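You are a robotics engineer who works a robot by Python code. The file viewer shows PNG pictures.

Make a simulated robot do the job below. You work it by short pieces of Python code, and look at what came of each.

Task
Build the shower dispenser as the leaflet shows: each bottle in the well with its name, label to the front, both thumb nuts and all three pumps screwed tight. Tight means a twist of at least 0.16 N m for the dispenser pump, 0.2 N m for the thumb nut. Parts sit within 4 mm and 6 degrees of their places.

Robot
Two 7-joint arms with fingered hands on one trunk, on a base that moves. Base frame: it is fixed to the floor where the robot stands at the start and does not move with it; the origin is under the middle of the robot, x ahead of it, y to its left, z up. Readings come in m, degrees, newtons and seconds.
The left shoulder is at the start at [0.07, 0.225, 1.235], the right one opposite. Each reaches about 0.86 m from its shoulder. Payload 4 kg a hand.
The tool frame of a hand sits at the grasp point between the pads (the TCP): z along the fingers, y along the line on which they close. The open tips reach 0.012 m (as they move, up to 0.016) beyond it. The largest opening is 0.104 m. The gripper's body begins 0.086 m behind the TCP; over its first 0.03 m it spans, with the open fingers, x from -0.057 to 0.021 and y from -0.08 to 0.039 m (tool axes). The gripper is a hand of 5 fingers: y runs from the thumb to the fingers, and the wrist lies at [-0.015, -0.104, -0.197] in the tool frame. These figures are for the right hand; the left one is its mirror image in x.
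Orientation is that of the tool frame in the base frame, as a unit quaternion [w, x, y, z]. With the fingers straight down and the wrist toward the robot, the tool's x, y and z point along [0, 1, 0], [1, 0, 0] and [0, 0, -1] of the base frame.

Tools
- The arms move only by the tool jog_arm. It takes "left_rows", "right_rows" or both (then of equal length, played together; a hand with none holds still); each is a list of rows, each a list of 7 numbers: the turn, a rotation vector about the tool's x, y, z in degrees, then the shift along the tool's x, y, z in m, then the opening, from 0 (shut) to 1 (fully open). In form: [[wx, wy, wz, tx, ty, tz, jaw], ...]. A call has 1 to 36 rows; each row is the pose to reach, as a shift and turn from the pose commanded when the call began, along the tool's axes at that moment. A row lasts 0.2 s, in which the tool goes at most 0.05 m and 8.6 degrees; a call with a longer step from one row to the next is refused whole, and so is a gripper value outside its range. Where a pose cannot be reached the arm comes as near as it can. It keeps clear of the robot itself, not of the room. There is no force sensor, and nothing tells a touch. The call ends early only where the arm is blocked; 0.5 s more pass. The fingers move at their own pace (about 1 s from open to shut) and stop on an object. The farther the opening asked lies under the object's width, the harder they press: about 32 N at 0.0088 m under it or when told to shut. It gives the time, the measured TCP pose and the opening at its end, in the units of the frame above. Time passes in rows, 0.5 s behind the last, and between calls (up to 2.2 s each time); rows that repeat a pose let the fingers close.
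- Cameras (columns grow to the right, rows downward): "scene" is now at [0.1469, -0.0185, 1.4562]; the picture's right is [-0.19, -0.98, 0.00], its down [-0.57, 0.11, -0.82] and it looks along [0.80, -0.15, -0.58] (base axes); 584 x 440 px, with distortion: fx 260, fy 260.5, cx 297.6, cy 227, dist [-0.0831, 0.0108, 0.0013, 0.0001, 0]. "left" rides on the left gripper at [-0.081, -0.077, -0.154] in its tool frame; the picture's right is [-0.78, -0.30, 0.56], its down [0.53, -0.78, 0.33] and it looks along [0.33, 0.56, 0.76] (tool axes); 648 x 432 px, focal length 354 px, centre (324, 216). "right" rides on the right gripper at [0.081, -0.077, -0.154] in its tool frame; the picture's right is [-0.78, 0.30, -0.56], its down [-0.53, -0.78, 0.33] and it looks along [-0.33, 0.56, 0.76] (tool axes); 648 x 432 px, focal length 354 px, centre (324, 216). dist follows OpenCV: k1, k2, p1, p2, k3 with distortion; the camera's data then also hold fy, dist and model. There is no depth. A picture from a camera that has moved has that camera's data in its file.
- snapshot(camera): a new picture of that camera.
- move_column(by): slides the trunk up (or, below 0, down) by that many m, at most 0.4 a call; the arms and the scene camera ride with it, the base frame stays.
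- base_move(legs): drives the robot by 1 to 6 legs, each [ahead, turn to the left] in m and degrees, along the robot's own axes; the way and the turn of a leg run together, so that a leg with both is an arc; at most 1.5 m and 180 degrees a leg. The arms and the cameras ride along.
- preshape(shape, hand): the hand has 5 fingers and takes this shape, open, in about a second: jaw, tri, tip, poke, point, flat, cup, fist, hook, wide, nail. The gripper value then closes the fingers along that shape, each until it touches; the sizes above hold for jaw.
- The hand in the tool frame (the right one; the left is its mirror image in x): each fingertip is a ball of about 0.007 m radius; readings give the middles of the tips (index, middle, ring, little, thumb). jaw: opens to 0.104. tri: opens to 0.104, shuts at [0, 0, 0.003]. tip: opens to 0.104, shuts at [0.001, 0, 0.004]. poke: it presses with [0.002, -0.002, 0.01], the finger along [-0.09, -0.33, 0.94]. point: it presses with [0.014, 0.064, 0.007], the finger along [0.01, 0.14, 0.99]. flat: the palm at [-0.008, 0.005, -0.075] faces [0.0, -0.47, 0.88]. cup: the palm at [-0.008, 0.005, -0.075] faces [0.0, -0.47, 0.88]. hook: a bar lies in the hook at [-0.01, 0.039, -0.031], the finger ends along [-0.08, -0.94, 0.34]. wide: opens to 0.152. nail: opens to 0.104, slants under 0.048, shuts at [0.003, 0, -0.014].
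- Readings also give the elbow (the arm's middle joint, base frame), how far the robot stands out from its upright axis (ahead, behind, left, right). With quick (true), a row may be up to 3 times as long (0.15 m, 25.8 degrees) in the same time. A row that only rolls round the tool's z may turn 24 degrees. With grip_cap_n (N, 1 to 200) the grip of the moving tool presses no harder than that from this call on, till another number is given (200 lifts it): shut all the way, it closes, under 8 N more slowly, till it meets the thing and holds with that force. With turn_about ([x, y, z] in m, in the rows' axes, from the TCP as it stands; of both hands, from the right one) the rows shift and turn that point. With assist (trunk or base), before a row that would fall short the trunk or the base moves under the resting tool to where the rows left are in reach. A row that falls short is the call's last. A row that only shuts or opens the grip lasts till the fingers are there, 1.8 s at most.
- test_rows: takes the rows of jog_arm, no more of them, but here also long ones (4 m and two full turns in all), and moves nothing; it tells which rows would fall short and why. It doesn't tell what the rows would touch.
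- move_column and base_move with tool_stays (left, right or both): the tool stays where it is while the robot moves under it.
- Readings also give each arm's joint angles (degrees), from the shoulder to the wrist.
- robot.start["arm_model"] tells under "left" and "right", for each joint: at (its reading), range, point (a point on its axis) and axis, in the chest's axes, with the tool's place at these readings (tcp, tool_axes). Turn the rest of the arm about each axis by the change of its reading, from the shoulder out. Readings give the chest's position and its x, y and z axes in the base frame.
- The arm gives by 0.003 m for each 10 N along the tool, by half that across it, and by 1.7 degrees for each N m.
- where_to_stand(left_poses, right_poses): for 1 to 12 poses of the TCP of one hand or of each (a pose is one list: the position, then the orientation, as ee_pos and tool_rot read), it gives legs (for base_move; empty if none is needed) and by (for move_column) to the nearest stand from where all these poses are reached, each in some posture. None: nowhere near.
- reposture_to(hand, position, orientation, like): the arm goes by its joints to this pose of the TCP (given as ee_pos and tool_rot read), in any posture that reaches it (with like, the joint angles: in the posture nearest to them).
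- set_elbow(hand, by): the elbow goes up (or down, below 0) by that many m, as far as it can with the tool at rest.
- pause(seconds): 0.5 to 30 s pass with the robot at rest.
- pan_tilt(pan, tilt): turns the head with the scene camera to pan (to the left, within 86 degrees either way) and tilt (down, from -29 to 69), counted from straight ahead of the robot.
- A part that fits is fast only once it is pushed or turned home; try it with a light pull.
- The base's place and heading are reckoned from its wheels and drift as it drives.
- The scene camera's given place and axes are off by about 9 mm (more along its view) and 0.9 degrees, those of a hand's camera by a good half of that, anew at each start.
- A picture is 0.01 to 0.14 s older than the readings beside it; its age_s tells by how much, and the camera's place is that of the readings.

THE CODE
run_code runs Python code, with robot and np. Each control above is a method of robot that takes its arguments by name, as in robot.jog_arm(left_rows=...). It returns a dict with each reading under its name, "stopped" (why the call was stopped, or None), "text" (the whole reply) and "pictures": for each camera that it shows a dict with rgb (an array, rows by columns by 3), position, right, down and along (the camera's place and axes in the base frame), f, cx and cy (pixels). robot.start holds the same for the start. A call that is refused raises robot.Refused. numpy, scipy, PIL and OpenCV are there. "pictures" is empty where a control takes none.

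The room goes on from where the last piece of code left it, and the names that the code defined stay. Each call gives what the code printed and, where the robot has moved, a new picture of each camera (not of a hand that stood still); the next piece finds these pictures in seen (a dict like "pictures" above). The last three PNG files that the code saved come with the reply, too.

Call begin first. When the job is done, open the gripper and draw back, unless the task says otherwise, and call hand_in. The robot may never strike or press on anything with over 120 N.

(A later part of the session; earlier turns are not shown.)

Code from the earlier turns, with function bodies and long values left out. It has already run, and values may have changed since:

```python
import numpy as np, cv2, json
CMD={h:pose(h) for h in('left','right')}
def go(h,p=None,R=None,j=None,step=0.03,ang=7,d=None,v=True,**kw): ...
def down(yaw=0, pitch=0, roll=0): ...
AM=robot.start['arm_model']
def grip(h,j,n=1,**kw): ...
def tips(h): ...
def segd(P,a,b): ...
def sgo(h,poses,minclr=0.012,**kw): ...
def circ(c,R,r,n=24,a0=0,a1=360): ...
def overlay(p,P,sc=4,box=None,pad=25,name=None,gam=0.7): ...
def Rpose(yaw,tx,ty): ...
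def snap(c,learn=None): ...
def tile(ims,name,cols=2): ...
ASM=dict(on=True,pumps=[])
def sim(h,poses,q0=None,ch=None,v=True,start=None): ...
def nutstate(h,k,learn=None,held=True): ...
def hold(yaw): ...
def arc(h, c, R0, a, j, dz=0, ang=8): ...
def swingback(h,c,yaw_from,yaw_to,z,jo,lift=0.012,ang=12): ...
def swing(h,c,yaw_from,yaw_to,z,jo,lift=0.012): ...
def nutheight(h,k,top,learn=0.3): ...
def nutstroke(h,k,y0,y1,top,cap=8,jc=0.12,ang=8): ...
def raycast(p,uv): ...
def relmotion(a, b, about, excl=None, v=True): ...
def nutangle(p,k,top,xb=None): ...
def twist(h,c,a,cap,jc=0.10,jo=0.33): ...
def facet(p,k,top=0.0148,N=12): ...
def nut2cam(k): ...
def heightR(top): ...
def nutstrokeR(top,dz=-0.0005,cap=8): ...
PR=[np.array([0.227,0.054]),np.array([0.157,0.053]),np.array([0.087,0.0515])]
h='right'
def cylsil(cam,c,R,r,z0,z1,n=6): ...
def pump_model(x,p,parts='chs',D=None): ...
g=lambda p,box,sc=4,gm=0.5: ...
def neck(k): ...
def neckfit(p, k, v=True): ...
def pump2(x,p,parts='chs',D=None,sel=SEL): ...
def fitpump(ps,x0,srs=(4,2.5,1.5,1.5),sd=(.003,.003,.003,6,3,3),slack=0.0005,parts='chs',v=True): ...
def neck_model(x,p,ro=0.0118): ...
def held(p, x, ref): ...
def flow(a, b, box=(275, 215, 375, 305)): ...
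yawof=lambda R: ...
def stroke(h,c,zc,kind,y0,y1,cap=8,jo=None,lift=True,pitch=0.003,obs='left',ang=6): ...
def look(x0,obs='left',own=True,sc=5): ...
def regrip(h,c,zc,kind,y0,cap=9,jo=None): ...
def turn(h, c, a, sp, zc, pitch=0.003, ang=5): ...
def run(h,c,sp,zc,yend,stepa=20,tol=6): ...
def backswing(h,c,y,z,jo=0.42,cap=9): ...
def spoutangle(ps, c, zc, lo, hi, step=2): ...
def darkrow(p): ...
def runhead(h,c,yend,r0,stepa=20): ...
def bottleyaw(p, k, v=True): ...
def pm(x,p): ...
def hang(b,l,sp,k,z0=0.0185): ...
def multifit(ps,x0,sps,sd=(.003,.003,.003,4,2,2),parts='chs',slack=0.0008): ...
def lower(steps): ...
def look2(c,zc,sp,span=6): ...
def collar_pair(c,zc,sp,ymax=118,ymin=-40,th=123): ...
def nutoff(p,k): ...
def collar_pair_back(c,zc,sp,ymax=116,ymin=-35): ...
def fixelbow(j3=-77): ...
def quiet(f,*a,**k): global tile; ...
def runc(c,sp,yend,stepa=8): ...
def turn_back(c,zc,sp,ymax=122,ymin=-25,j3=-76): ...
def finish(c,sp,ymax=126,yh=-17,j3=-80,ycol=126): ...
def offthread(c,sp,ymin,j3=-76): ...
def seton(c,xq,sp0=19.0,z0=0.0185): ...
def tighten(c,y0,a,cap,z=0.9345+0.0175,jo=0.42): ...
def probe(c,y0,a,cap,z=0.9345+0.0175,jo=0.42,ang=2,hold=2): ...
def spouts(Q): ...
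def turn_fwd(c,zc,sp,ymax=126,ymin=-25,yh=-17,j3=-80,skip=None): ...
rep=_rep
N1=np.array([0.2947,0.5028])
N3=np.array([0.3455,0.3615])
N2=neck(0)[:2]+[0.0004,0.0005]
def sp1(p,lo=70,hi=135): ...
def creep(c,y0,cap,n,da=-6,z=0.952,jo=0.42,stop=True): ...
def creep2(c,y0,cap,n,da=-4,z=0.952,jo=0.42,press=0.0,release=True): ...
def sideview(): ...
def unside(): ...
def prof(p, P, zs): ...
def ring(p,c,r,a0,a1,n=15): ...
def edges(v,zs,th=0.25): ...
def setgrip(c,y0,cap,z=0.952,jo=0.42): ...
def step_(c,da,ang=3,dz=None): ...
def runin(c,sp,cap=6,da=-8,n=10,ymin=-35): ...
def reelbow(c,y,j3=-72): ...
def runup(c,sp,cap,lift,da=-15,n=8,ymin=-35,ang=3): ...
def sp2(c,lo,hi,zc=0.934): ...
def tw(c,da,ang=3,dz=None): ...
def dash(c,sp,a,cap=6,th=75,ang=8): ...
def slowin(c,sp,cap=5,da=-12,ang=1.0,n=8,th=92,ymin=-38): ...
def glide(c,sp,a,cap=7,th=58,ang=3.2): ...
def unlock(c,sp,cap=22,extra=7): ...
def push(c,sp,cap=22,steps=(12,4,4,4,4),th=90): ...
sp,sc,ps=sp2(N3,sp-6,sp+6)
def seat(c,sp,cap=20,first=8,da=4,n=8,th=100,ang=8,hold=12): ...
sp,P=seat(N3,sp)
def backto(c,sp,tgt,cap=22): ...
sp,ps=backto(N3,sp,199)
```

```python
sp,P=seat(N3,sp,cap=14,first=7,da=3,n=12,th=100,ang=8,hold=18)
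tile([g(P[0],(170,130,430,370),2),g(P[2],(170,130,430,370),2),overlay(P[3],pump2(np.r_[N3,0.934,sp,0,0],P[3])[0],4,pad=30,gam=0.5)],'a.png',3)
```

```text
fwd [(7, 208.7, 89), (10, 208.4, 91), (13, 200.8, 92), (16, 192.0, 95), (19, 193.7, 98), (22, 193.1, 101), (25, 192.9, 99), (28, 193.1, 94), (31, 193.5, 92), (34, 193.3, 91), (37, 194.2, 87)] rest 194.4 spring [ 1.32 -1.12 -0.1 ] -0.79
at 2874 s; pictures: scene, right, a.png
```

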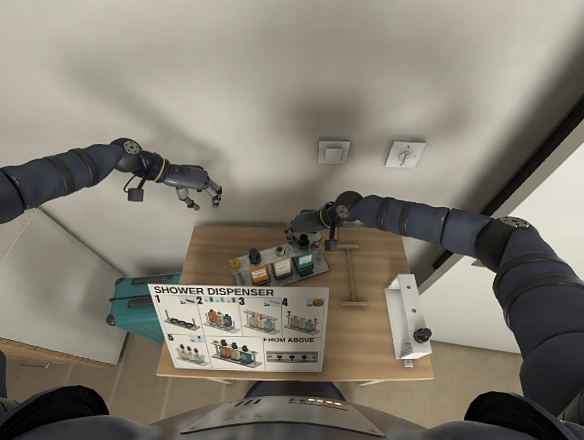

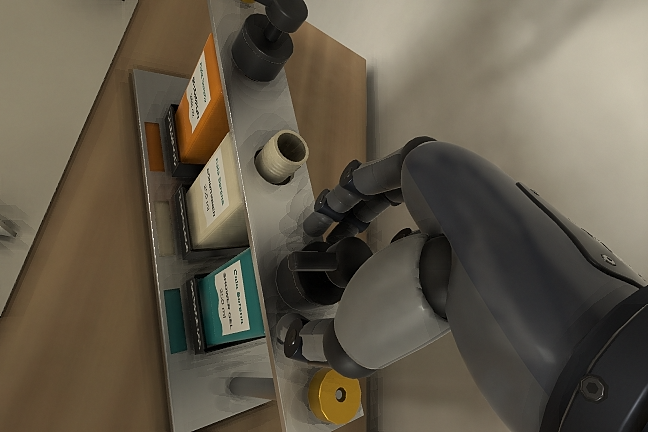

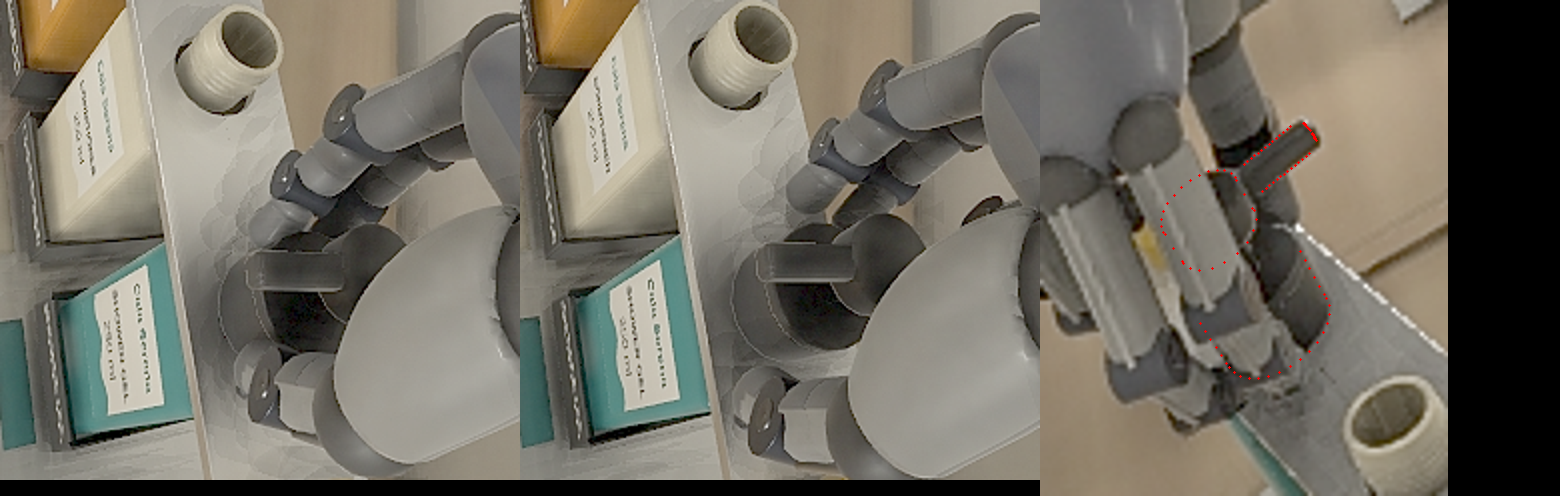

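```python
grip(h,0.5,n=2); go(h,d=[0,0,0.075],step=0.014,v=False)
sgo('left',[([0.36,0.70,1.08],down(-75,5))],v=False)
ASM['pumps']=[-1]
sgo(h,[(np.r_[N3,1.04],down(40)),(np.r_[N1,1.04],down(10))],v=False,ang=8); fixelbow(-78)
grip(h,0.46); sgo(h,[(np.r_[N1,1.015],down(50)),(np.r_[N1,1.012],down(92))],v=False,ang=8); snap(h,learn=0.3)
x,ims=look2(N1,0.9345,191); rep(h); tile(ims,'a.png',2)
```

```text
right p [0.2936 0.5035 1.0413] err mm [0. 0. 0.] deg [0. 0. 0.] w 0.0509 J [ 50.   3. -80.  91.  14. -85.  72.] elb [0.14 0.16 1.22] clr [ 85. 166. 258. 105.]
fit [  0.2947   0.5029   0.9343 190.9626  -0.0431  -0.9014] score 167 offs [-0.3  0.1 -0.   0.3 -0.   0. ]
right p [0.2949 0.502  1.0108] err mm [-0.1 -0.7 -0.7] deg [0.2 0.2 0.3] w 0.0479 J [ 62.   9. -88.  73.  85. -48. -36.] elb [0.18 0.13 1.27] clr [101. 163. 207.  78.]
at 2887 s; pictures: scene, right, left, a.png
```

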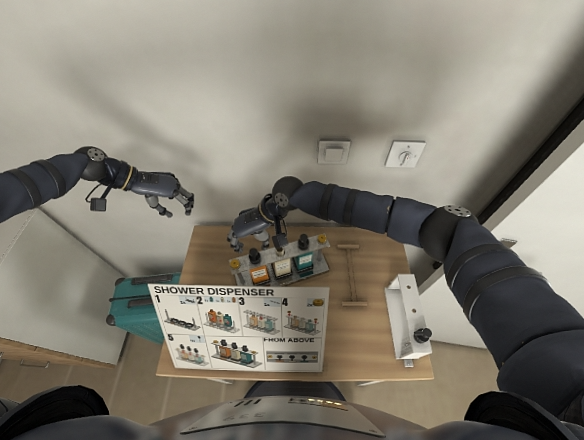

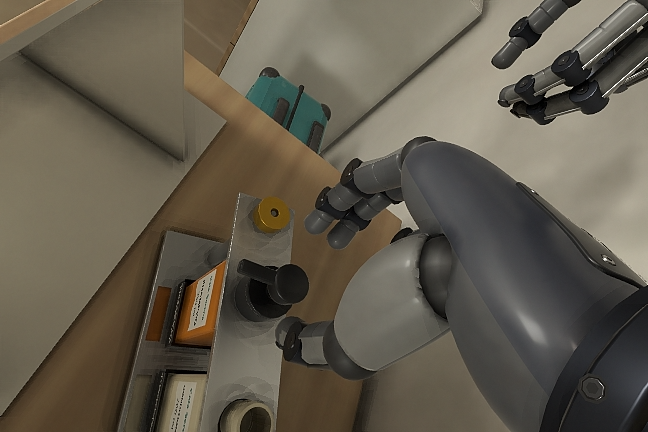

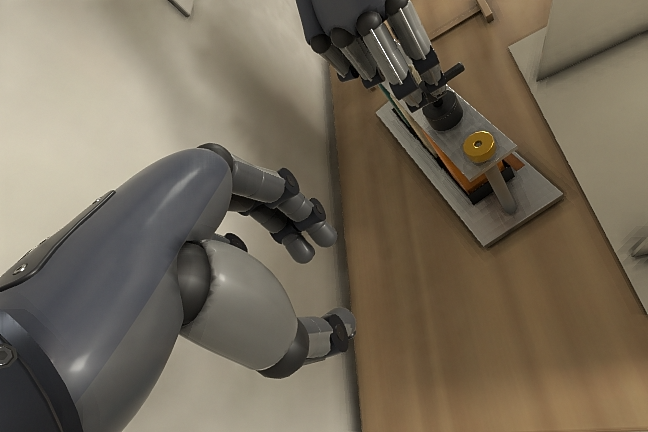

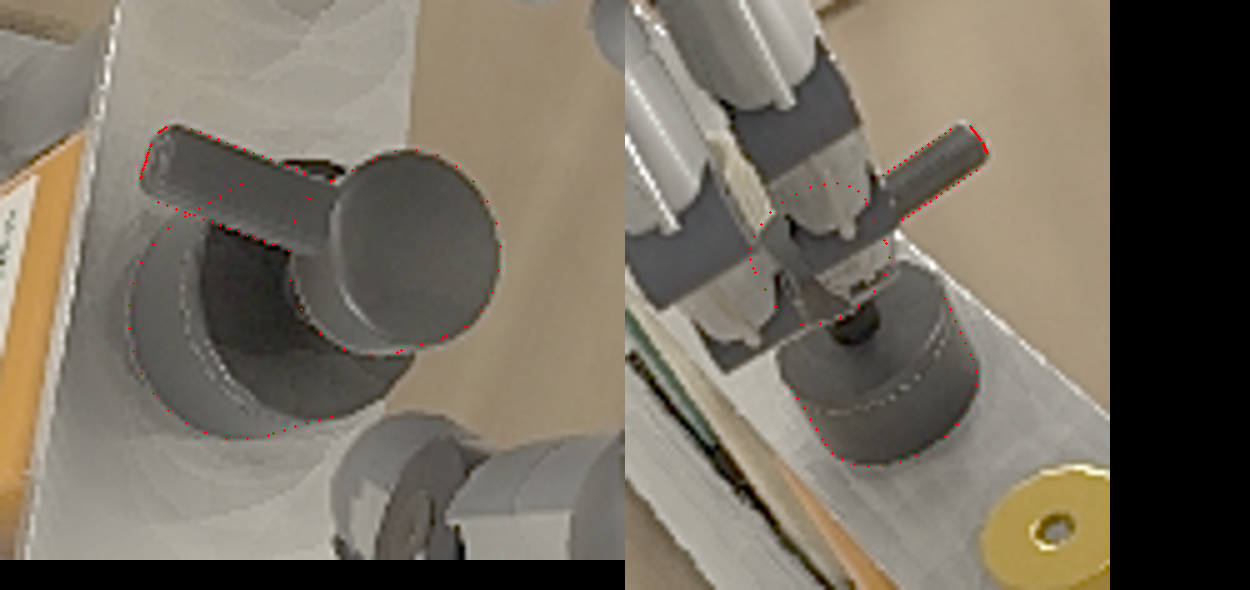

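```python
grip(h,0.44)
sgo(h,[(np.r_[N1,0.952],down(92))],step=0.012,v=False,minclr=0.008)
sp,P=push(N1,191.2,cap=18,steps=(10,4,4),th=96)
tile([g(P[0],(170,130,430,370),2),g(P[2],(170,130,430,370),2),overlay(P[3],pump2(np.r_[N1,0.934,sp,0,0],P[3])[0],4,pad=30,gam=0.5)],'a.png',3)
```

```text
fwd [(10, 190.5, 95), (14, 191.3, 93), (18, 191.0, 91)] rest 192.2 spring [ 2.18 -1.14  0.87] -1.05 tips [  8.2  16.3  -9.7  20.8  -2.6 -20.6]
at 2897 s; pictures: scene, right, a.png
```

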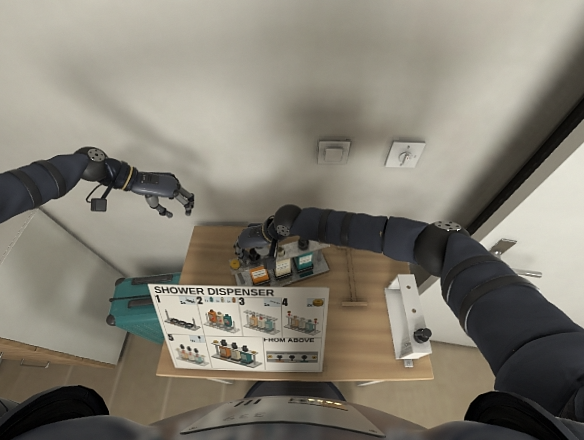

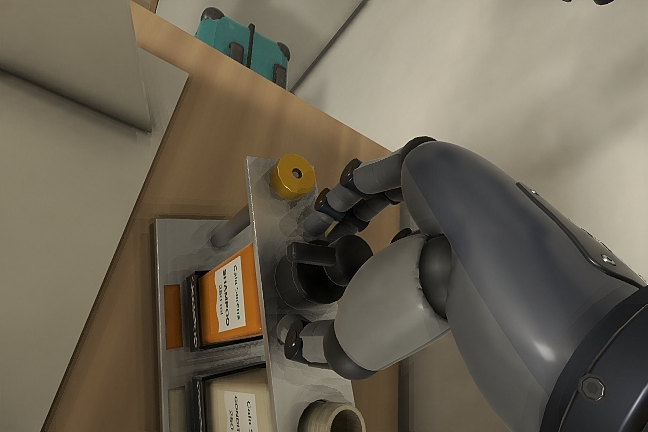

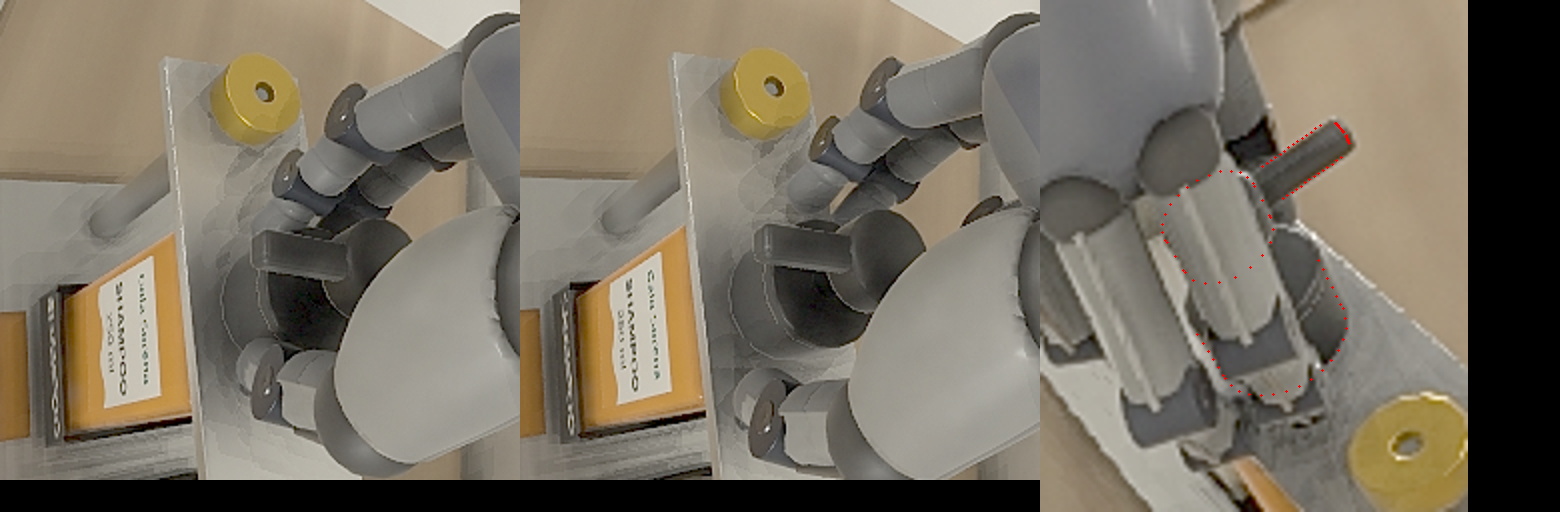

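```python
grip(h,0.46,n=2); go(h,d=[0,0,0.08],step=0.014,v=False)
ASM['pumps']=[1,-1]
sgo(h,[(np.r_[N1,1.05],down(45)),(np.r_[N1,1.06],down(8))],v=False,ang=8); rep(h)
print(PR)
p3=np.array(PR[2][:2])
o=sim(h,[([0.28,0.33,1.11],down(5)),([0.2,0.17,1.10],down(5)),(np.r_[p3,1.06],down(5)),(np.r_[p3,0.9275],down(5)),(np.r_[p3,0.9275],down(15)),(np.r_[p3,0.9275],down(30)),(np.r_[p3,0.9275],down(45)),(np.r_[p3,0.9275],down(0)),(np.r_[p3,0.9275],down(-20)),(np.r_[p3,0.9275],down(-40))])
print()
o=sim(h,[(np.r_[N2,1.11],down(0)),(np.r_[N2,1.11],down(-28)),(np.r_[N2,0.96],down(-28)),(np.r_[N2,0.96],down(-38)),(np.r_[N2,0.96],down(20)),(np.r_[N2,0.96],down(70)),(np.r_[N2,0.96],down(95)),(np.r_[N2,0.96],down(110)),(np.r_[N2,0.96],down(124))])
```

```text
right p [0.2965 0.5017 1.0587] err mm [ 1.8 -1.1 -1.3] deg [-0.  -0.1 -0.4] w 0.0484 J [ 55.   3. -83.  92.  19. -87.  78.] elb [0.16 0.17 1.24] clr [ 92. 165. 250.  85.]
[array([0.227, 0.054]), array([0.157, 0.053]), array([0.087 , 0.0515])]
[0.28 0.33 1.11] q [ 56.  32. -77. 121.  26. -91.  76.] e 0.0000 elb [0.13 0.   1.27] leaf/wall/door/asm [ 90. 167. 146.  91.]
[0.2  0.17 1.1 ] q [ 48.  69. -78. 141.  24. -72.  75.] e 0.0028 elb [-0.01 -0.14  1.34] leaf/wall/door/asm [ 71. 182. 147. 133.]
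[0.087 0.052 1.06 ] q [  74.  104. -128.  141.    1.  -36.   77.] e 0.0234 elb [-0.18 -0.17  1.43] leaf/wall/door/asm [145. 233. 181. 234.]
[0.087 0.052 0.928] q [  66.   76. -144.  123.  -33.  -48.  121.] e 0.0000 elb [-0.03 -0.16  1.37] leaf/wall/door/asm [214. 340. 174. 295.]
[0.087 0.052 0.928] q [  68.   78. -144.  121.  -38.  -39.  116.] e 0.0000 elb [-0.05 -0.16  1.38] leaf/wall/door/asm [221. 367. 173. 291.]
[0.087 0.052 0.928] q [  71.   81. -144.  117.  -46.  -24.  112.] e 0.0000 elb [-0.06 -0.17  1.39] leaf/wall/door/asm [210. 361. 175. 289.]
[0.087 0.052 0.928] q [  70.   82. -139.  114.  -62.  -10.  116.] e 0.0001 elb [-0.06 -0.17  1.39] leaf/wall/door/asm [201. 354. 180. 288.]
[0.087 0.052 0.928] q [  64.   75. -142.  123.  -30.  -52.  123.] e 0.0001 elb [-0.03 -0.16  1.37] leaf/wall/door/asm [204. 357. 173. 289.]
[0.087 0.052 0.928] q [  59.   69. -137.  126.  -18.  -69.  133.] e 0.0000 elb [-0.01 -0.14  1.35] leaf/wall/door/asm [167. 367. 176. 300.]
[0.087 0.052 0.928] q [  55.   64. -131.  126.   -4.  -82.  145.] e 0.0000 elb [ 0.01 -0.13  1.32] leaf/wall/door/asm [137. 368. 183. 306.]

[0.32  0.432 1.11 ] q [ 58.  11. -77. 101.  23. -95.  78.] e 0.0000 elb [0.17 0.11 1.26] leaf/wall/door/asm [102. 141. 202. 100.]
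[0.32  0.432 1.11 ] q [  58.    2.  -76.   92.   20. -112.  100.] e 0.0000 elb [0.17 0.17 1.25] leaf/wall/door/asm [128. 142. 214. 134.]
[0.32  0.432 0.96 ] q [ 48.   1. -85.  76.  12. -93. 105.] e 0.0000 elb [0.13 0.18 1.21] leaf/wall/door/asm [ 63. 144. 249.  14.]
[0.32  0.432 0.96 ] q [ 47.  -3. -82.  71.  12. -98. 111.] e 0.0000 elb [0.13 0.2  1.2 ] leaf/wall/door/asm [ 65. 146. 282.   7.]
[0.32  0.432 0.96 ] q [ 55.  15. -94.  88.  20. -61.  72.] e 0.0000 elb [0.15 0.09 1.24] leaf/wall/door/asm [ 55. 140. 193.   6.]
[0.32  0.432 0.96 ] q [  74.   15. -117.   78.   79.  -20.    1.] e 0.0001 elb [0.19 0.09 1.33] leaf/wall/door/asm [ 48. 139. 164.  13.]
[0.32  0.432 0.96 ] q [  67.   13. -103.   66.  110.  -39.  -59.] e 0.0001 elb [0.18 0.1  1.29] leaf/wall/door/asm [ 59. 123. 170.  -1.]
[0.32  0.432 0.96 ] q [ 65.   9. -99.  56. 115. -52. -79.] e 0.0000 elb [0.18 0.13 1.29] leaf/wall/door/asm [ 87.  97. 193.  -1.]
[0.32  0.432 0.96 ] q [ 65.   3. -97.  45. 118. -64. -95.] e 0.0000 elb [0.18 0.16 1.28] leaf/wall/door/asm [111.  78. 219.  -3.]
at 2902 s; pictures: scene, right
```

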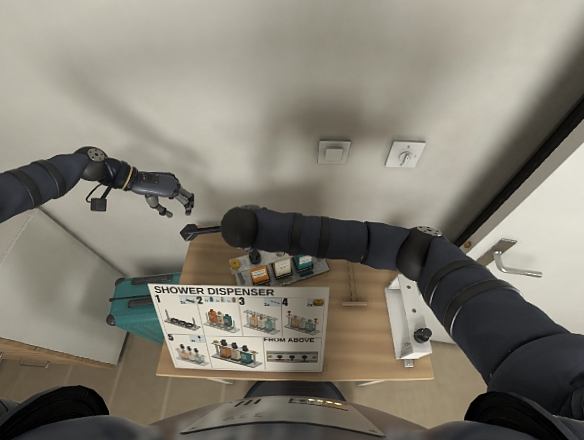

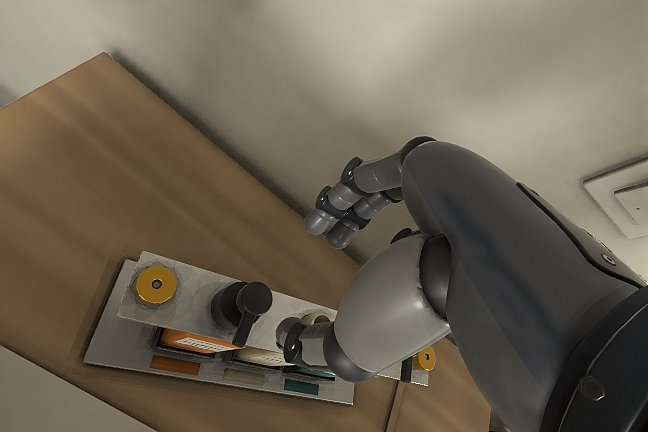

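```python
for y in (0,15,25,35):
    print('yaw',y)
    o=sim(h,[([0.28,0.33,1.08],down(5)),([0.2,0.17,1.04],down(5)),(np.r_[p3+[0.03,0.02],1.0],down(y)),(np.r_[p3,0.9275],down(y)),(np.r_[p3,1.0],down(y)),(np.r_[p3,1.045],down(y)),(np.r_[p3+[0.06,0.02],1.05],down(y))],v=False)
    for x in o[2:]: print('   ',x[0].round(0),'e %.4f'%x[1],x[2][3].round(2),(x[3]*1000).round(0))
print(AM['right']['range'])
def pumpdist(P,c,sp,zc=0.9345):
    d=np.hypot(*(P[:,:2]-c[:2]).T)
    cyl=lambda r,z0,z1: np.hypot(np.maximum(0,d-r),np.maximum(0,np.maximum(zc+z0-P[:,2],P[:,2]-zc-z1)))
    u=np.array([np.cos(np.radians(sp)),np.sin(np.radians(sp)),0]); a=np.r_[c[:2],zc+0.0465]
    return np.min([cyl(0.016,0,0.024),cyl(0.005,0,0.04),cyl(0.011,0.039,0.051),segd(P,a,a+0.03*u)-0.005],0)
HB=np.array([(-.015,-.104,-.197,.042),(-.015,-.07,-.15,.036),(-.012,-.035,-.115,.036),(0.01,0.03,-.078,.014),(-.01,0.03,-.078,.014),(-.045,0.02,-.082,.013),(-.045,0.02,-.048,.01),(-.028,0.022,-.042,.01),(0.009,0.048,-.03,.01),(-.01,0.05,-.033,.01),(0,-0.035,-.05,.014),(0,-0.028,-.075,.02),(0.009,0.03,0.004,.008),(-0.009,0.03,0.004,.008),(0,-0.03,0.004,.008),(.085,-.084,-.163,.022)])
for z in (0.9535,0.961,0.984,0.99):
    out=[]
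    for y in range(-40,131,10):
        P=np.r_[N2,z]+HB[:,:3]@down(y).T; d=np.minimum(pumpdist(P,N1,192),pumpdist(P,N3,194))-HB[:,3]; out.append((y,int(d.min()*1000),int(d.argmin())))
    print(z,out)
```

```text
yaw 0
    [ 28.  85. -88. 135. -10. -51.  97.] e 0.0000 [-0.09 -0.17  1.38] [141. 245. 180. 200.]
    [ 20.  80. -93. 123. -27. -47. 110.] e 0.0000 [-0.09 -0.16  1.35] [200. 333. 174. 282.]
    [ 24.  90. -91. 136. -19. -48. 103.] e 0.0000 [-0.11 -0.17  1.41] [213. 347. 174. 300.]
    [ 32.  97. -94. 141. -13. -44.  99.] e 0.0100 [-0.13 -0.17  1.44] [233. 337. 181. 319.]
    [ 41.  89. -89. 140.   6. -51.  87.] e 0.0060 [-0.1  -0.17  1.41] [211. 279. 178. 281.]
yaw 15
    [ 30.  89. -89. 132.  -9. -35.  85.] e 0.0000 [-0.1  -0.17  1.4 ] [140. 245. 182. 199.]
    [ 23.  83. -94. 121. -32. -33. 104.] e 0.0000 [-0.09 -0.17  1.37] [208. 332. 174. 276.]
    [ 26.  94. -92. 133. -21. -32.  95.] e 0.0000 [-0.11 -0.17  1.43] [220. 346. 174. 294.]
    [ 27. 101. -88. 140. -13. -31.  89.] e 0.0000 [-0.13 -0.17  1.46] [222. 339. 182. 313.]
    [ 28.  92. -76. 136.  11. -36.  71.] e 0.0000 [-0.11 -0.17  1.42] [203. 278. 175. 275.]
yaw 25
    [ 32.  90. -90. 130.  -5. -26.  74.] e 0.0001 [-0.1  -0.17  1.41] [139. 245. 185. 199.]
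    [ 24.  84. -94. 119. -35. -24. 100.] e 0.0000 [-0.09 -0.17  1.37] [200. 333. 175. 274.]
    [ 28.  95. -92. 131. -20. -22.  87.] e 0.0000 [-0.12 -0.17  1.43] [213. 347. 176. 292.]
    [ 28. 102. -87. 137. -10. -21.  79.] e 0.0000 [-0.14 -0.17  1.47] [215. 340. 184. 312.]
    [ 22.  94. -69. 134.  19. -27.  57.] e 0.0000 [-0.11 -0.17  1.43] [195. 280. 176. 273.]
yaw 35
    [ 35.  91. -91. 128.   7. -17.  55.] e 0.0001 [-0.1  -0.17  1.41] [138. 245. 190. 198.]
    [ 25.  84. -92. 116. -38. -15.  95.] e 0.0000 [-0.09 -0.17  1.38] [193. 327. 179. 274.]
    [ 29.  95. -90. 128. -14. -13.  73.] e 0.0001 [-0.12 -0.17  1.44] [207. 346. 179. 292.]
    [ 24. 103. -81. 134.   0. -12.  63.] e 0.0001 [-0.13 -0.17  1.48] [209. 343. 188. 311.]
    [  5.  95. -51. 131.  33. -19.  37.] e 0.0002 [-0.1  -0.17  1.44] [188. 283. 179. 272.]
[[-66.0, 170.0], [-23.0, 147.0], [-147.0, 147.0], [2.0, 144.0], [-164.0, 164.0], [-115.0, 115.0], [-172.0, 172.0]]
0.9535 [(-40, 10, 9), (-30, 18, 9), (-20, 15, 6), (-10, 12, 6), (0, 12, 6), (10, 14, 6), (20, 20, 6), (30, 27, 6), (40, 34, 6), (50, 32, 12), (60, 27, 8), (70, 19, 8), (80, 12, 8), (90, 6, 8), (100, 5, 8), (110, 5, 9), (120, 2, 9), (130, 4, 9)]
0.961 [(-40, 12, 9), (-30, 19, 9), (-20, 20, 6), (-10, 18, 6), (0, 18, 6), (10, 20, 6), (20, 24, 6), (30, 30, 6), (40, 37, 12), (50, 32, 12), (60, 27, 12), (70, 19, 8), (80, 12, 8), (90, 7, 8), (100, 6, 8), (110, 7, 9), (120, 5, 9), (130, 6, 9)]
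0.984 [(-40, 26, 13), (-30, 29, 13), (-20, 33, 13), (-10, 37, 13), (0, 38, 6), (10, 40, 6), (20, 43, 6), (30, 47, 6), (40, 42, 12), (50, 37, 12), (60, 32, 12), (70, 28, 12), (80, 25, 12), (90, 23, 8), (100, 22, 8), (110, 23, 8), (120, 24, 9), (130, 24, 13)]
0.99 [(-40, 26, 13), (-30, 29, 13), (-20, 33, 13), (-10, 37, 13), (0, 43, 13), (10, 45, 6), (20, 48, 6), (30, 47, 12), (40, 42, 12), (50, 37, 12), (60, 32, 12), (70, 28, 12), (80, 25, 12), (90, 24, 12), (100, 24, 12), (110, 26, 14), (120, 24, 13), (130, 24, 13)]
at 2902 s; pictures: none, as the robot has not moved
```

```python
sgo(h,[([0.28,0.33,1.08],down(5)),([0.2,0.17,1.04],down(12)),(np.r_[p3+[0.03,0.02],1.01],down(22)),(np.r_[p3,1.0],down(29))],step=0.025,ang=6)
b=snap(h,learn=0.3)
sgo(h,[(np.r_[p3,0.975],down(29))],step=0.012)
b2=snap(h)
x,ims,off=multifit([b,b2],np.r_[p3,0.909],[84,90,96],sd=(.003,.003,.001,5,1,1))
tile(ims,'a.png',2)
```

```text
right p [0.2797 0.3293 1.0815] err mm [-0.3 -0.7  1.5] deg [-0.1 -0.1  0. ] w 0.0484 J [ 53.  32. -79. 119.  22. -88.  76.] elb [0.12 0.   1.26] clr [ 81. 169. 152.  99.]
right p [0.199  0.1678 1.0432] err mm [-1.  -2.2  3.2] deg [-0.3 -0.2  0.1] w 0.0484 J [ 41.  68. -81. 134.  15. -60.  71.] elb [-0.02 -0.14  1.33] clr [129. 229. 234. 187.]
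right p [0.1164 0.0709 1.0119] err mm [-0.6 -0.6  1.9] deg [0. 0. 0.] w 0.0484 J [ 29.  91. -86. 133.  -5. -29.  76.] elb [-0.1  -0.17  1.42] clr [196. 315. 186. 276.]
right p [0.0864 0.0526 1.0023] err mm [-0.6  1.1  2.3] deg [-0.6 -0.1  0.2] w 0.0488 J [ 27.  95. -90. 130. -19. -20.  82.] elb [-0.12 -0.17  1.44] clr [211. 348. 183. 305.]
right p [0.088  0.0495 0.9755] err mm [ 1.  -2.   0.5] deg [-0.  -0.1  0.1] w 0.0488 J [ 27.  91. -92. 126. -27. -19.  89.] elb [-0.11 -0.17  1.42] clr [211. 351. 178. 297.]
fit [ 0.0855  0.0531  0.9094 89.3613 -0.42   -0.2143] score 176 offs [ 0.   1.   0.2 -0.1 -0.9  0.1]
at 2910 s; pictures: scene, right, a.png
```

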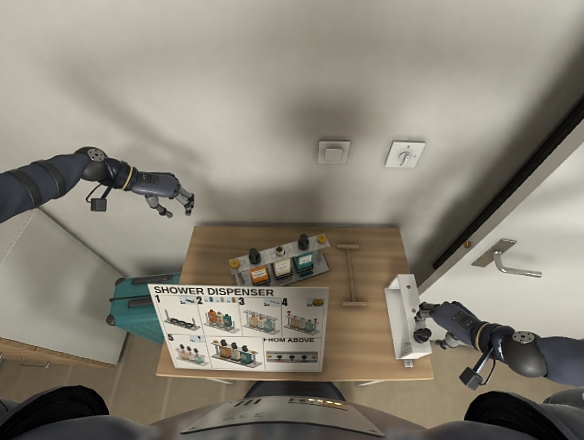

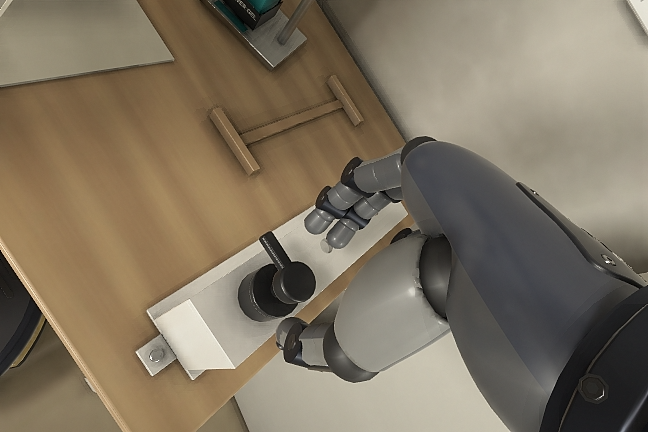

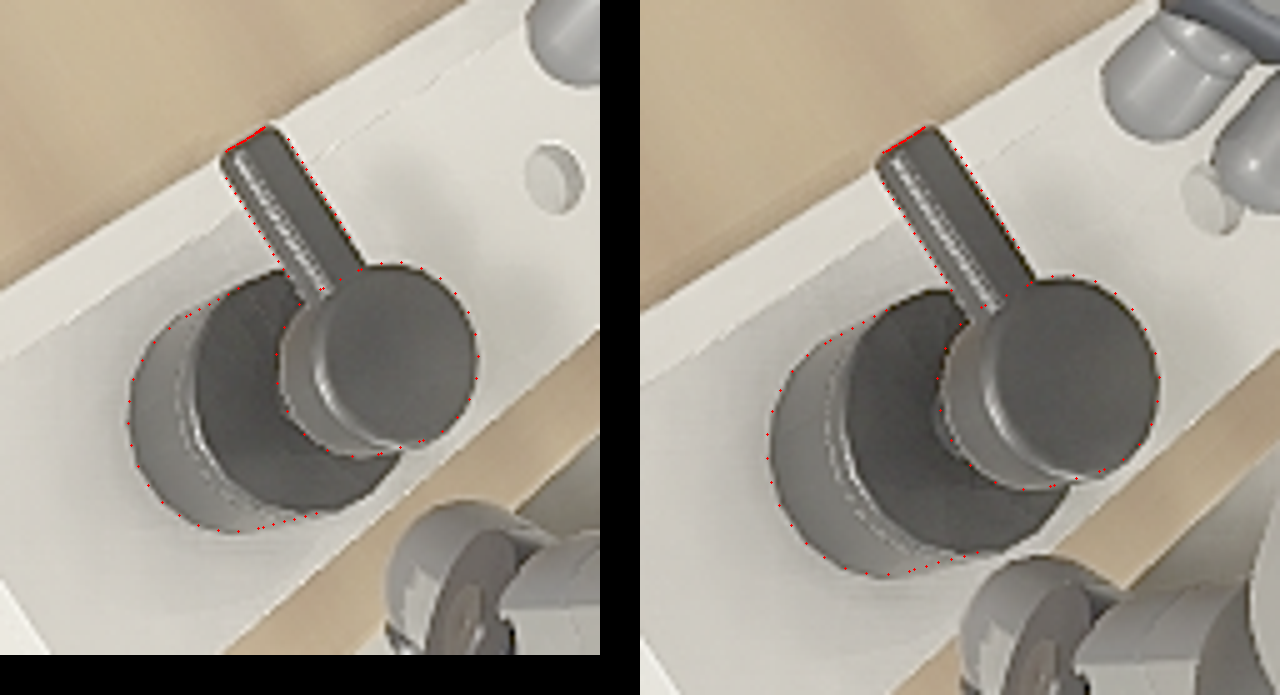

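```python
pp=np.array([0.0859,0.0525])
sgo(h,[(np.r_[pp,0.955],down(29))],step=0.01); b=snap(h,learn=0.3)
x,ims,off=multifit([b],np.r_[pp,0.9094],[89],sd=(.003,.003,.0003,3,1,1))
pp=0.5*(pp+x[:2])
sgo(h,[(np.r_[pp,0.9275],down(29))],step=0.008); q0=snap(h)
grip(h,0.10,n=3,grip_cap_n=12); q1=snap(h); rep(h); relmotion(q0,q1,CMD[h][0]); print(tips(h)[[0,1,4]].ravel())
tile([g(q0,(170,130,430,370),2.3),g(q1,(170,130,430,370),2.3)],'a.png',2)
```

```text
right p [0.0866 0.05   0.9555] err mm [ 0.7 -2.5  0.5] deg [-0.  -0.1 -0. ] w 0.0488 J [ 26.  88. -93. 123. -32. -20.  94.] elb [-0.1  -0.17  1.4 ] clr [211. 356. 177. 294.]
fit [ 0.0856  0.0535  0.9094 89.6609 -0.8014 -0.1141] score 78 offs [0]
right p [0.0846 0.0517 0.9296] err mm [-1.1 -1.3  2.1] deg [ 0.1 -0.  -0. ] w 0.0488 J [ 24.  84. -93. 118. -38. -21.  99.] elb [-0.09 -0.17  1.38] clr [210. 363. 178. 291.]
right p [0.0843 0.0517 0.9297] err mm [-1.4 -1.3  2.2] deg [ 0.1 -0.  -0. ] w 0.0272 J [ 24.  84. -93. 118. -38. -21.  99.] elb [-0.09 -0.17  1.38] clr [211. 363. 178. 291.]
moved mm [-0.05 -0.17 -0.5 ] deg [-0.059  0.042 -0.047] n 92 med 0.12
[ 0.0085  0.0189  0.0039 -0.0096  0.0211  0.0033  0.0002 -0.0214  0.0018]
at 2914 s; pictures: scene, right, a.png
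```

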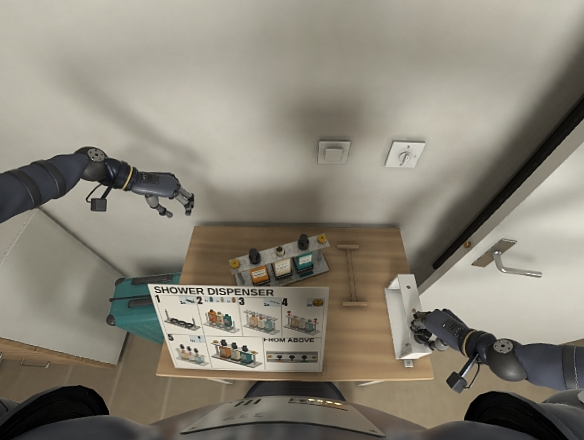

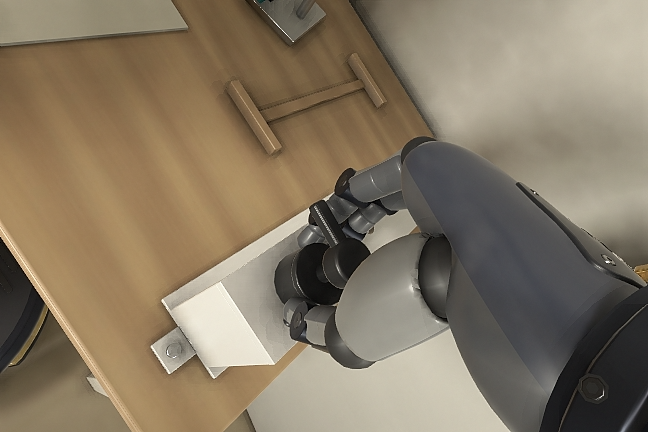

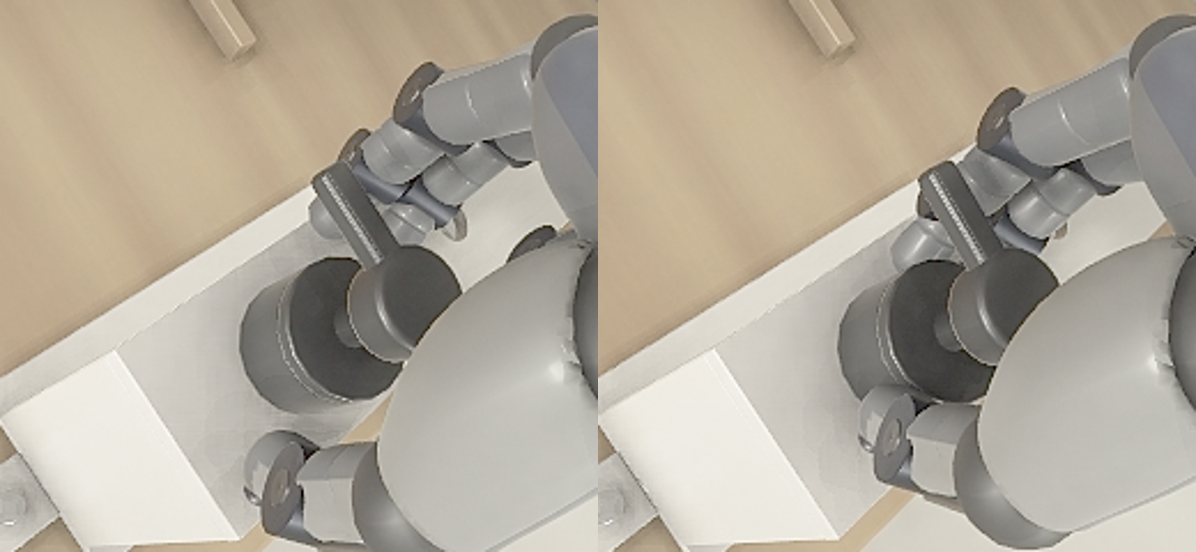

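```python
sgo(h,[(CMD[h][0]+[0,0,0.025],down(29))],step=0.005); q2=snap(h)
sgo(h,[(np.r_[CMD[h][0][:2],1.0],down(29))],step=0.012); q3=snap(h)
sgo(h,[(np.r_[CMD[h][0][:2],1.05],down(29))],step=0.012); q4=snap(h)
sc=snap('scene')
tile([g(q,(150,130,430,390),2.0) for q in(q2,q3,q4)]+[g(sc,(370,260,520,400),3.7)],'a.png',2)
```

```text
right p [0.0851 0.0509 0.9547] err mm [-0.6 -2.1  2.2] deg [-0.  -0.1 -0. ] w 0.0268 J [ 25.  88. -92. 122. -32. -20.  94.] elb [-0.1  -0.17  1.4 ] clr [211. 356. 178. 294.]
right p [0.0844 0.0516 1.0018] err mm [-1.3 -1.4  1.8] deg [-0.  -0.1 -0. ] w 0.0269 J [ 26.  95. -89. 130. -22. -19.  85.] elb [-0.12 -0.17  1.44] clr [211. 349. 183. 306.]
right p [0.0857 0.053  1.0525] err mm [-0.   0.   2.5] deg [-0.1 -0.1  0.2] w 0.0274 J [ 26. 104. -84. 138.  -6. -17.  73.] elb [-0.14 -0.17  1.48] clr [213. 342. 197. 324.]
at 2918 s; pictures: scene, right, a.png
```

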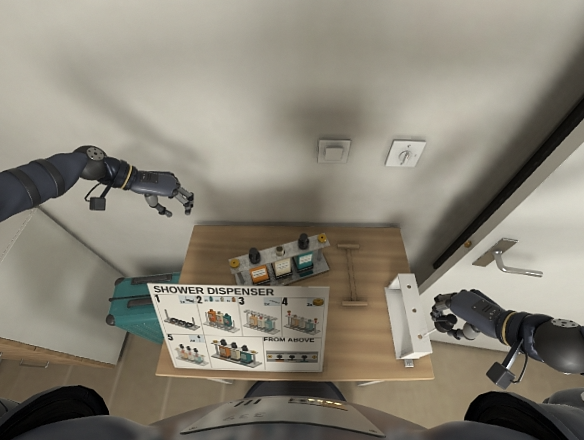

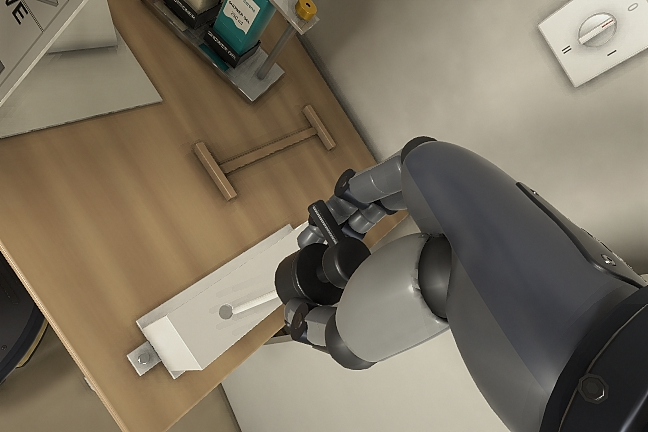

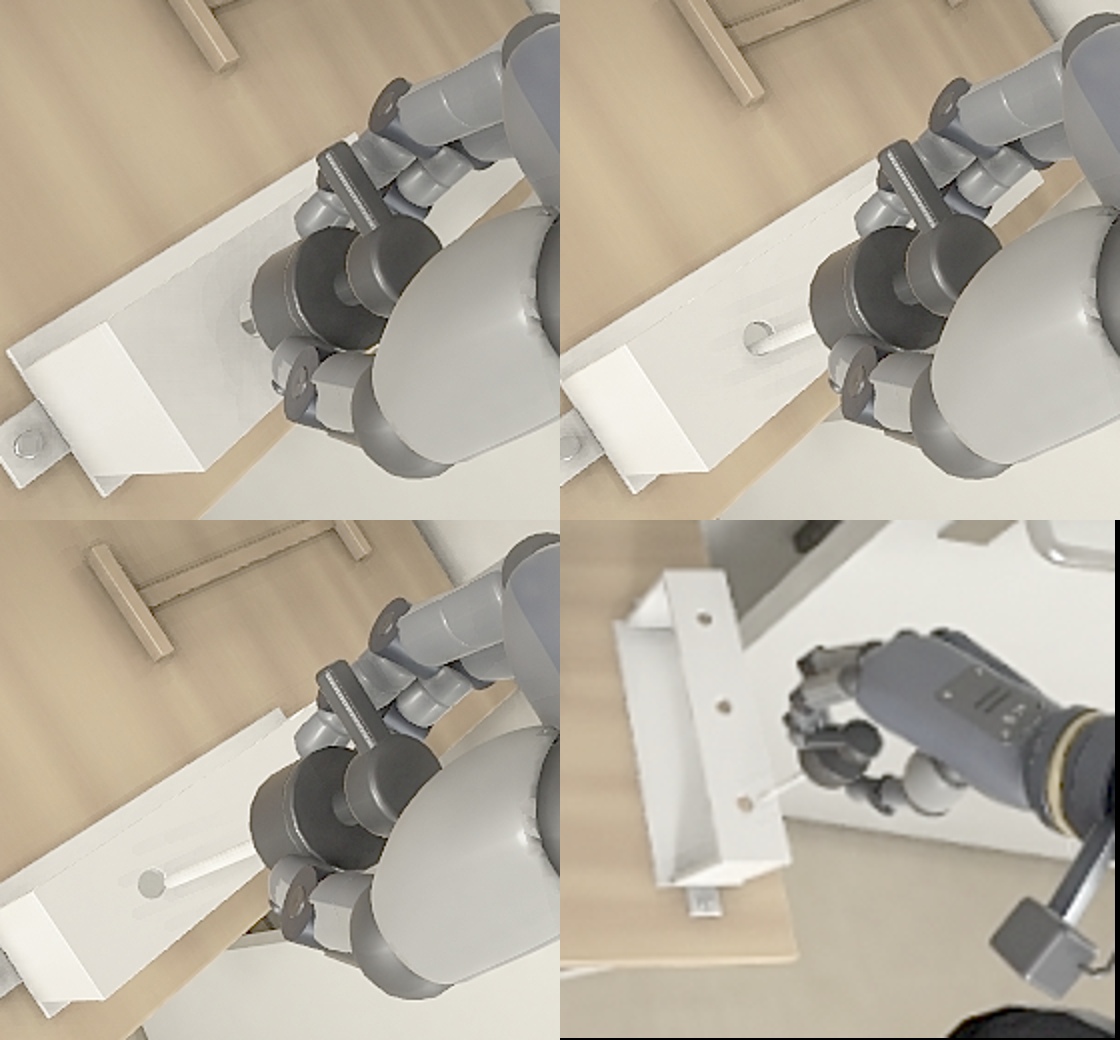

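```python
sgo('left',[([0.385,0.655,1.08],down(-75,5))],v=False)
sgo(h,[([0.15,0.09,1.055],down(14)),([0.24,0.2,1.10],down(3)),([0.275,0.31,1.125],down(0)),([0.295,0.41,1.125],down(-3))],step=0.025,ang=5)
sgo(h,[(np.r_[N2,1.10],down(-5))],step=0.012)
b=snap(h,learn=0.3); l=snap('left')
x,ims=hang(b,l,55,0); print(x.round(4)); tile(ims,'a.png',2)
```

```text
right p [0.1499 0.0899 1.0576] err mm [-0.1 -0.1  2.6] deg [-0.4  0.3 -0.3] w 0.0274 J [ 27.  90. -72. 139.  13. -42.  71.] elb [-0.1  -0.17  1.41] clr [188. 275. 187. 268.]
right p [0.2423 0.1987 1.1017] err mm [ 2.3 -1.3  1.7] deg [-0.1  0.1 -0.2] w 0.0274 J [ 45.  58. -69. 135.  26. -80.  72.] elb [ 0.03 -0.11  1.3 ] clr [115. 186. 205. 190.]
right p [0.2749 0.3087 1.1255] err mm [-0.1 -1.3  0.5] deg [-0.4  0.2 -0. ] w 0.0274 J [ 52.  33. -70. 125.  25. -98.  75.] elb [ 0.12 -0.    1.25] clr [ 95. 174. 153. 148.]
right p [0.2957 0.4083 1.1234] err mm [ 0.7 -1.7 -1.6] deg [-0.2 -0.2 -0.2] w 0.0274 J [  55.   14.  -74.  110.   21. -103.   80.] elb [0.16 0.1  1.24] clr [110. 166. 194. 145.]
right p [0.3207 0.4302 1.0984] err mm [ 0.4 -2.2 -1.6] deg [-0.3 -0.1  0.2] w 0.0274 J [ 55.   9. -75.  99.  19. -98.  80.] elb [0.16 0.12 1.24] clr [126. 141. 214. 129.]
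right 0 neck off mm [0.5 2.1]
left 0 neck off mm [-0.6 -1. ]
fit [ 0.3198  0.4296  1.0809 54.3056 -2.0627  0.5869] inl 110/152 
collar-neck mm [-0.1 -2.3] tip-neck [-1.2 -6.1 21.9]
[ 0.3198  0.4296  1.0809 54.3056 -2.0627  0.5869]
at 2926 s; pictures: scene, right, left, a.png
```

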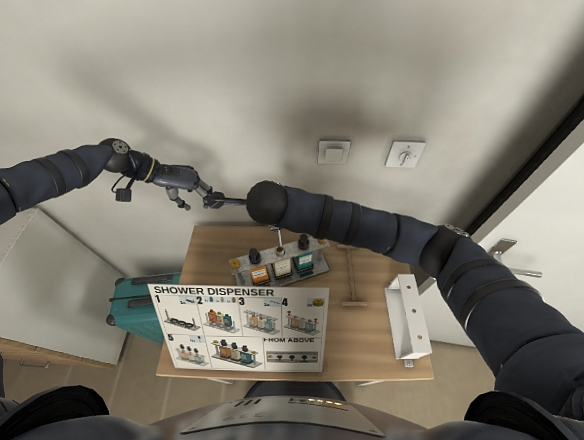

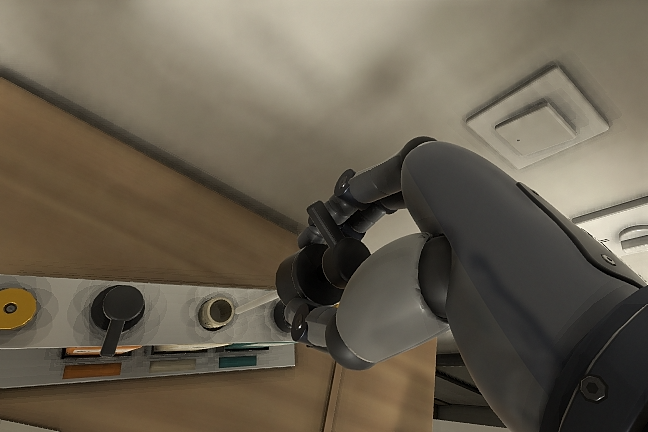

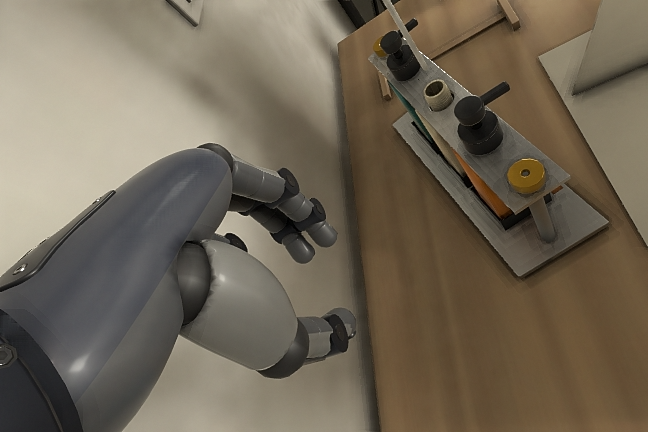

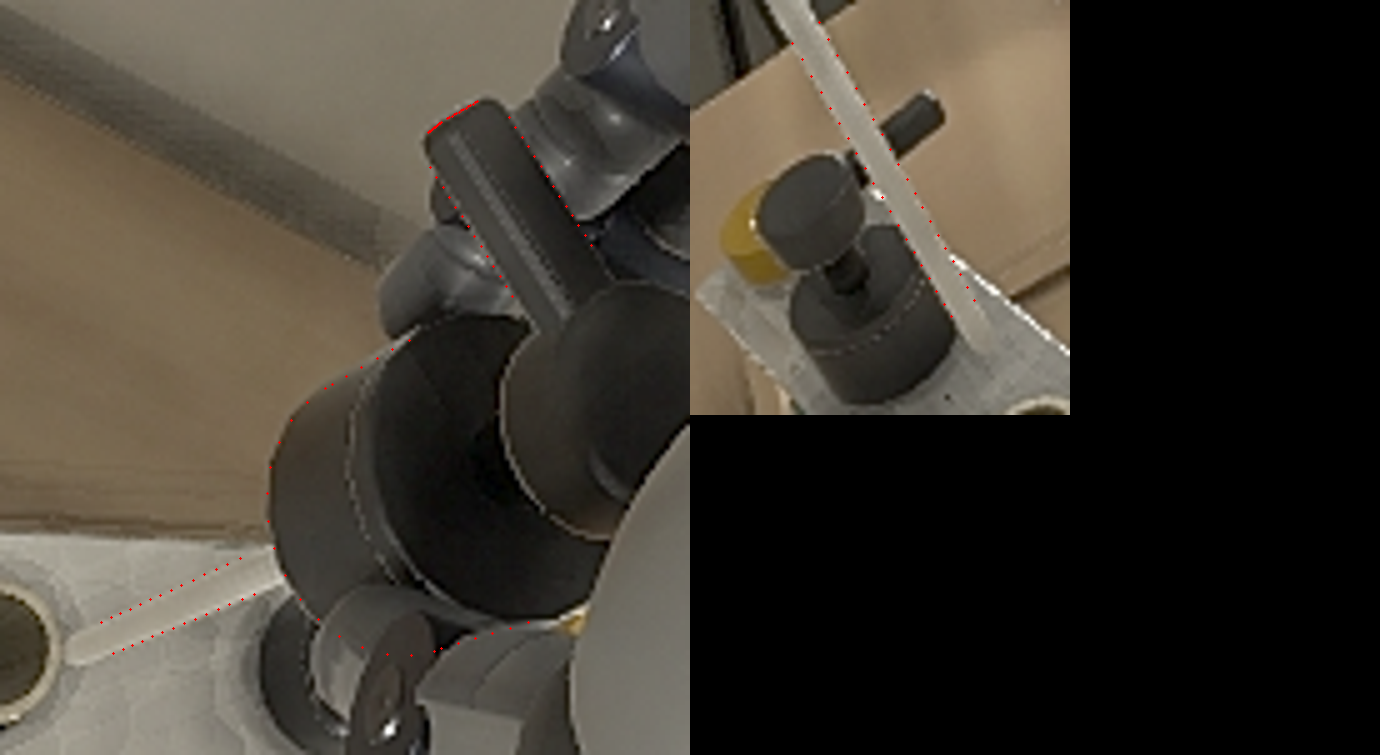

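```python
sc=snap('scene')
tip=x[:3]-0.105*Rpose(*x[3:])[:,2]
ims=[]
for p in (b,l,sc):
    o=neckfit(p,0,v=False)-neck(0) if p is not sc else np.zeros(3)
    P=np.vstack([circ(neck(0)+o,np.eye(3),0.011,24)[0],[tip+o],[x[:3]+o-t*Rpose(*x[3:])[:,2] for t in (0.03,0.05,0.07)]])
    ims.append(overlay(p,P,8 if p is not sc else 12,pad=12,gam=0.6))
tile(ims,'a.png',3)
```

```text
at 2926 s; pictures: a.png
```

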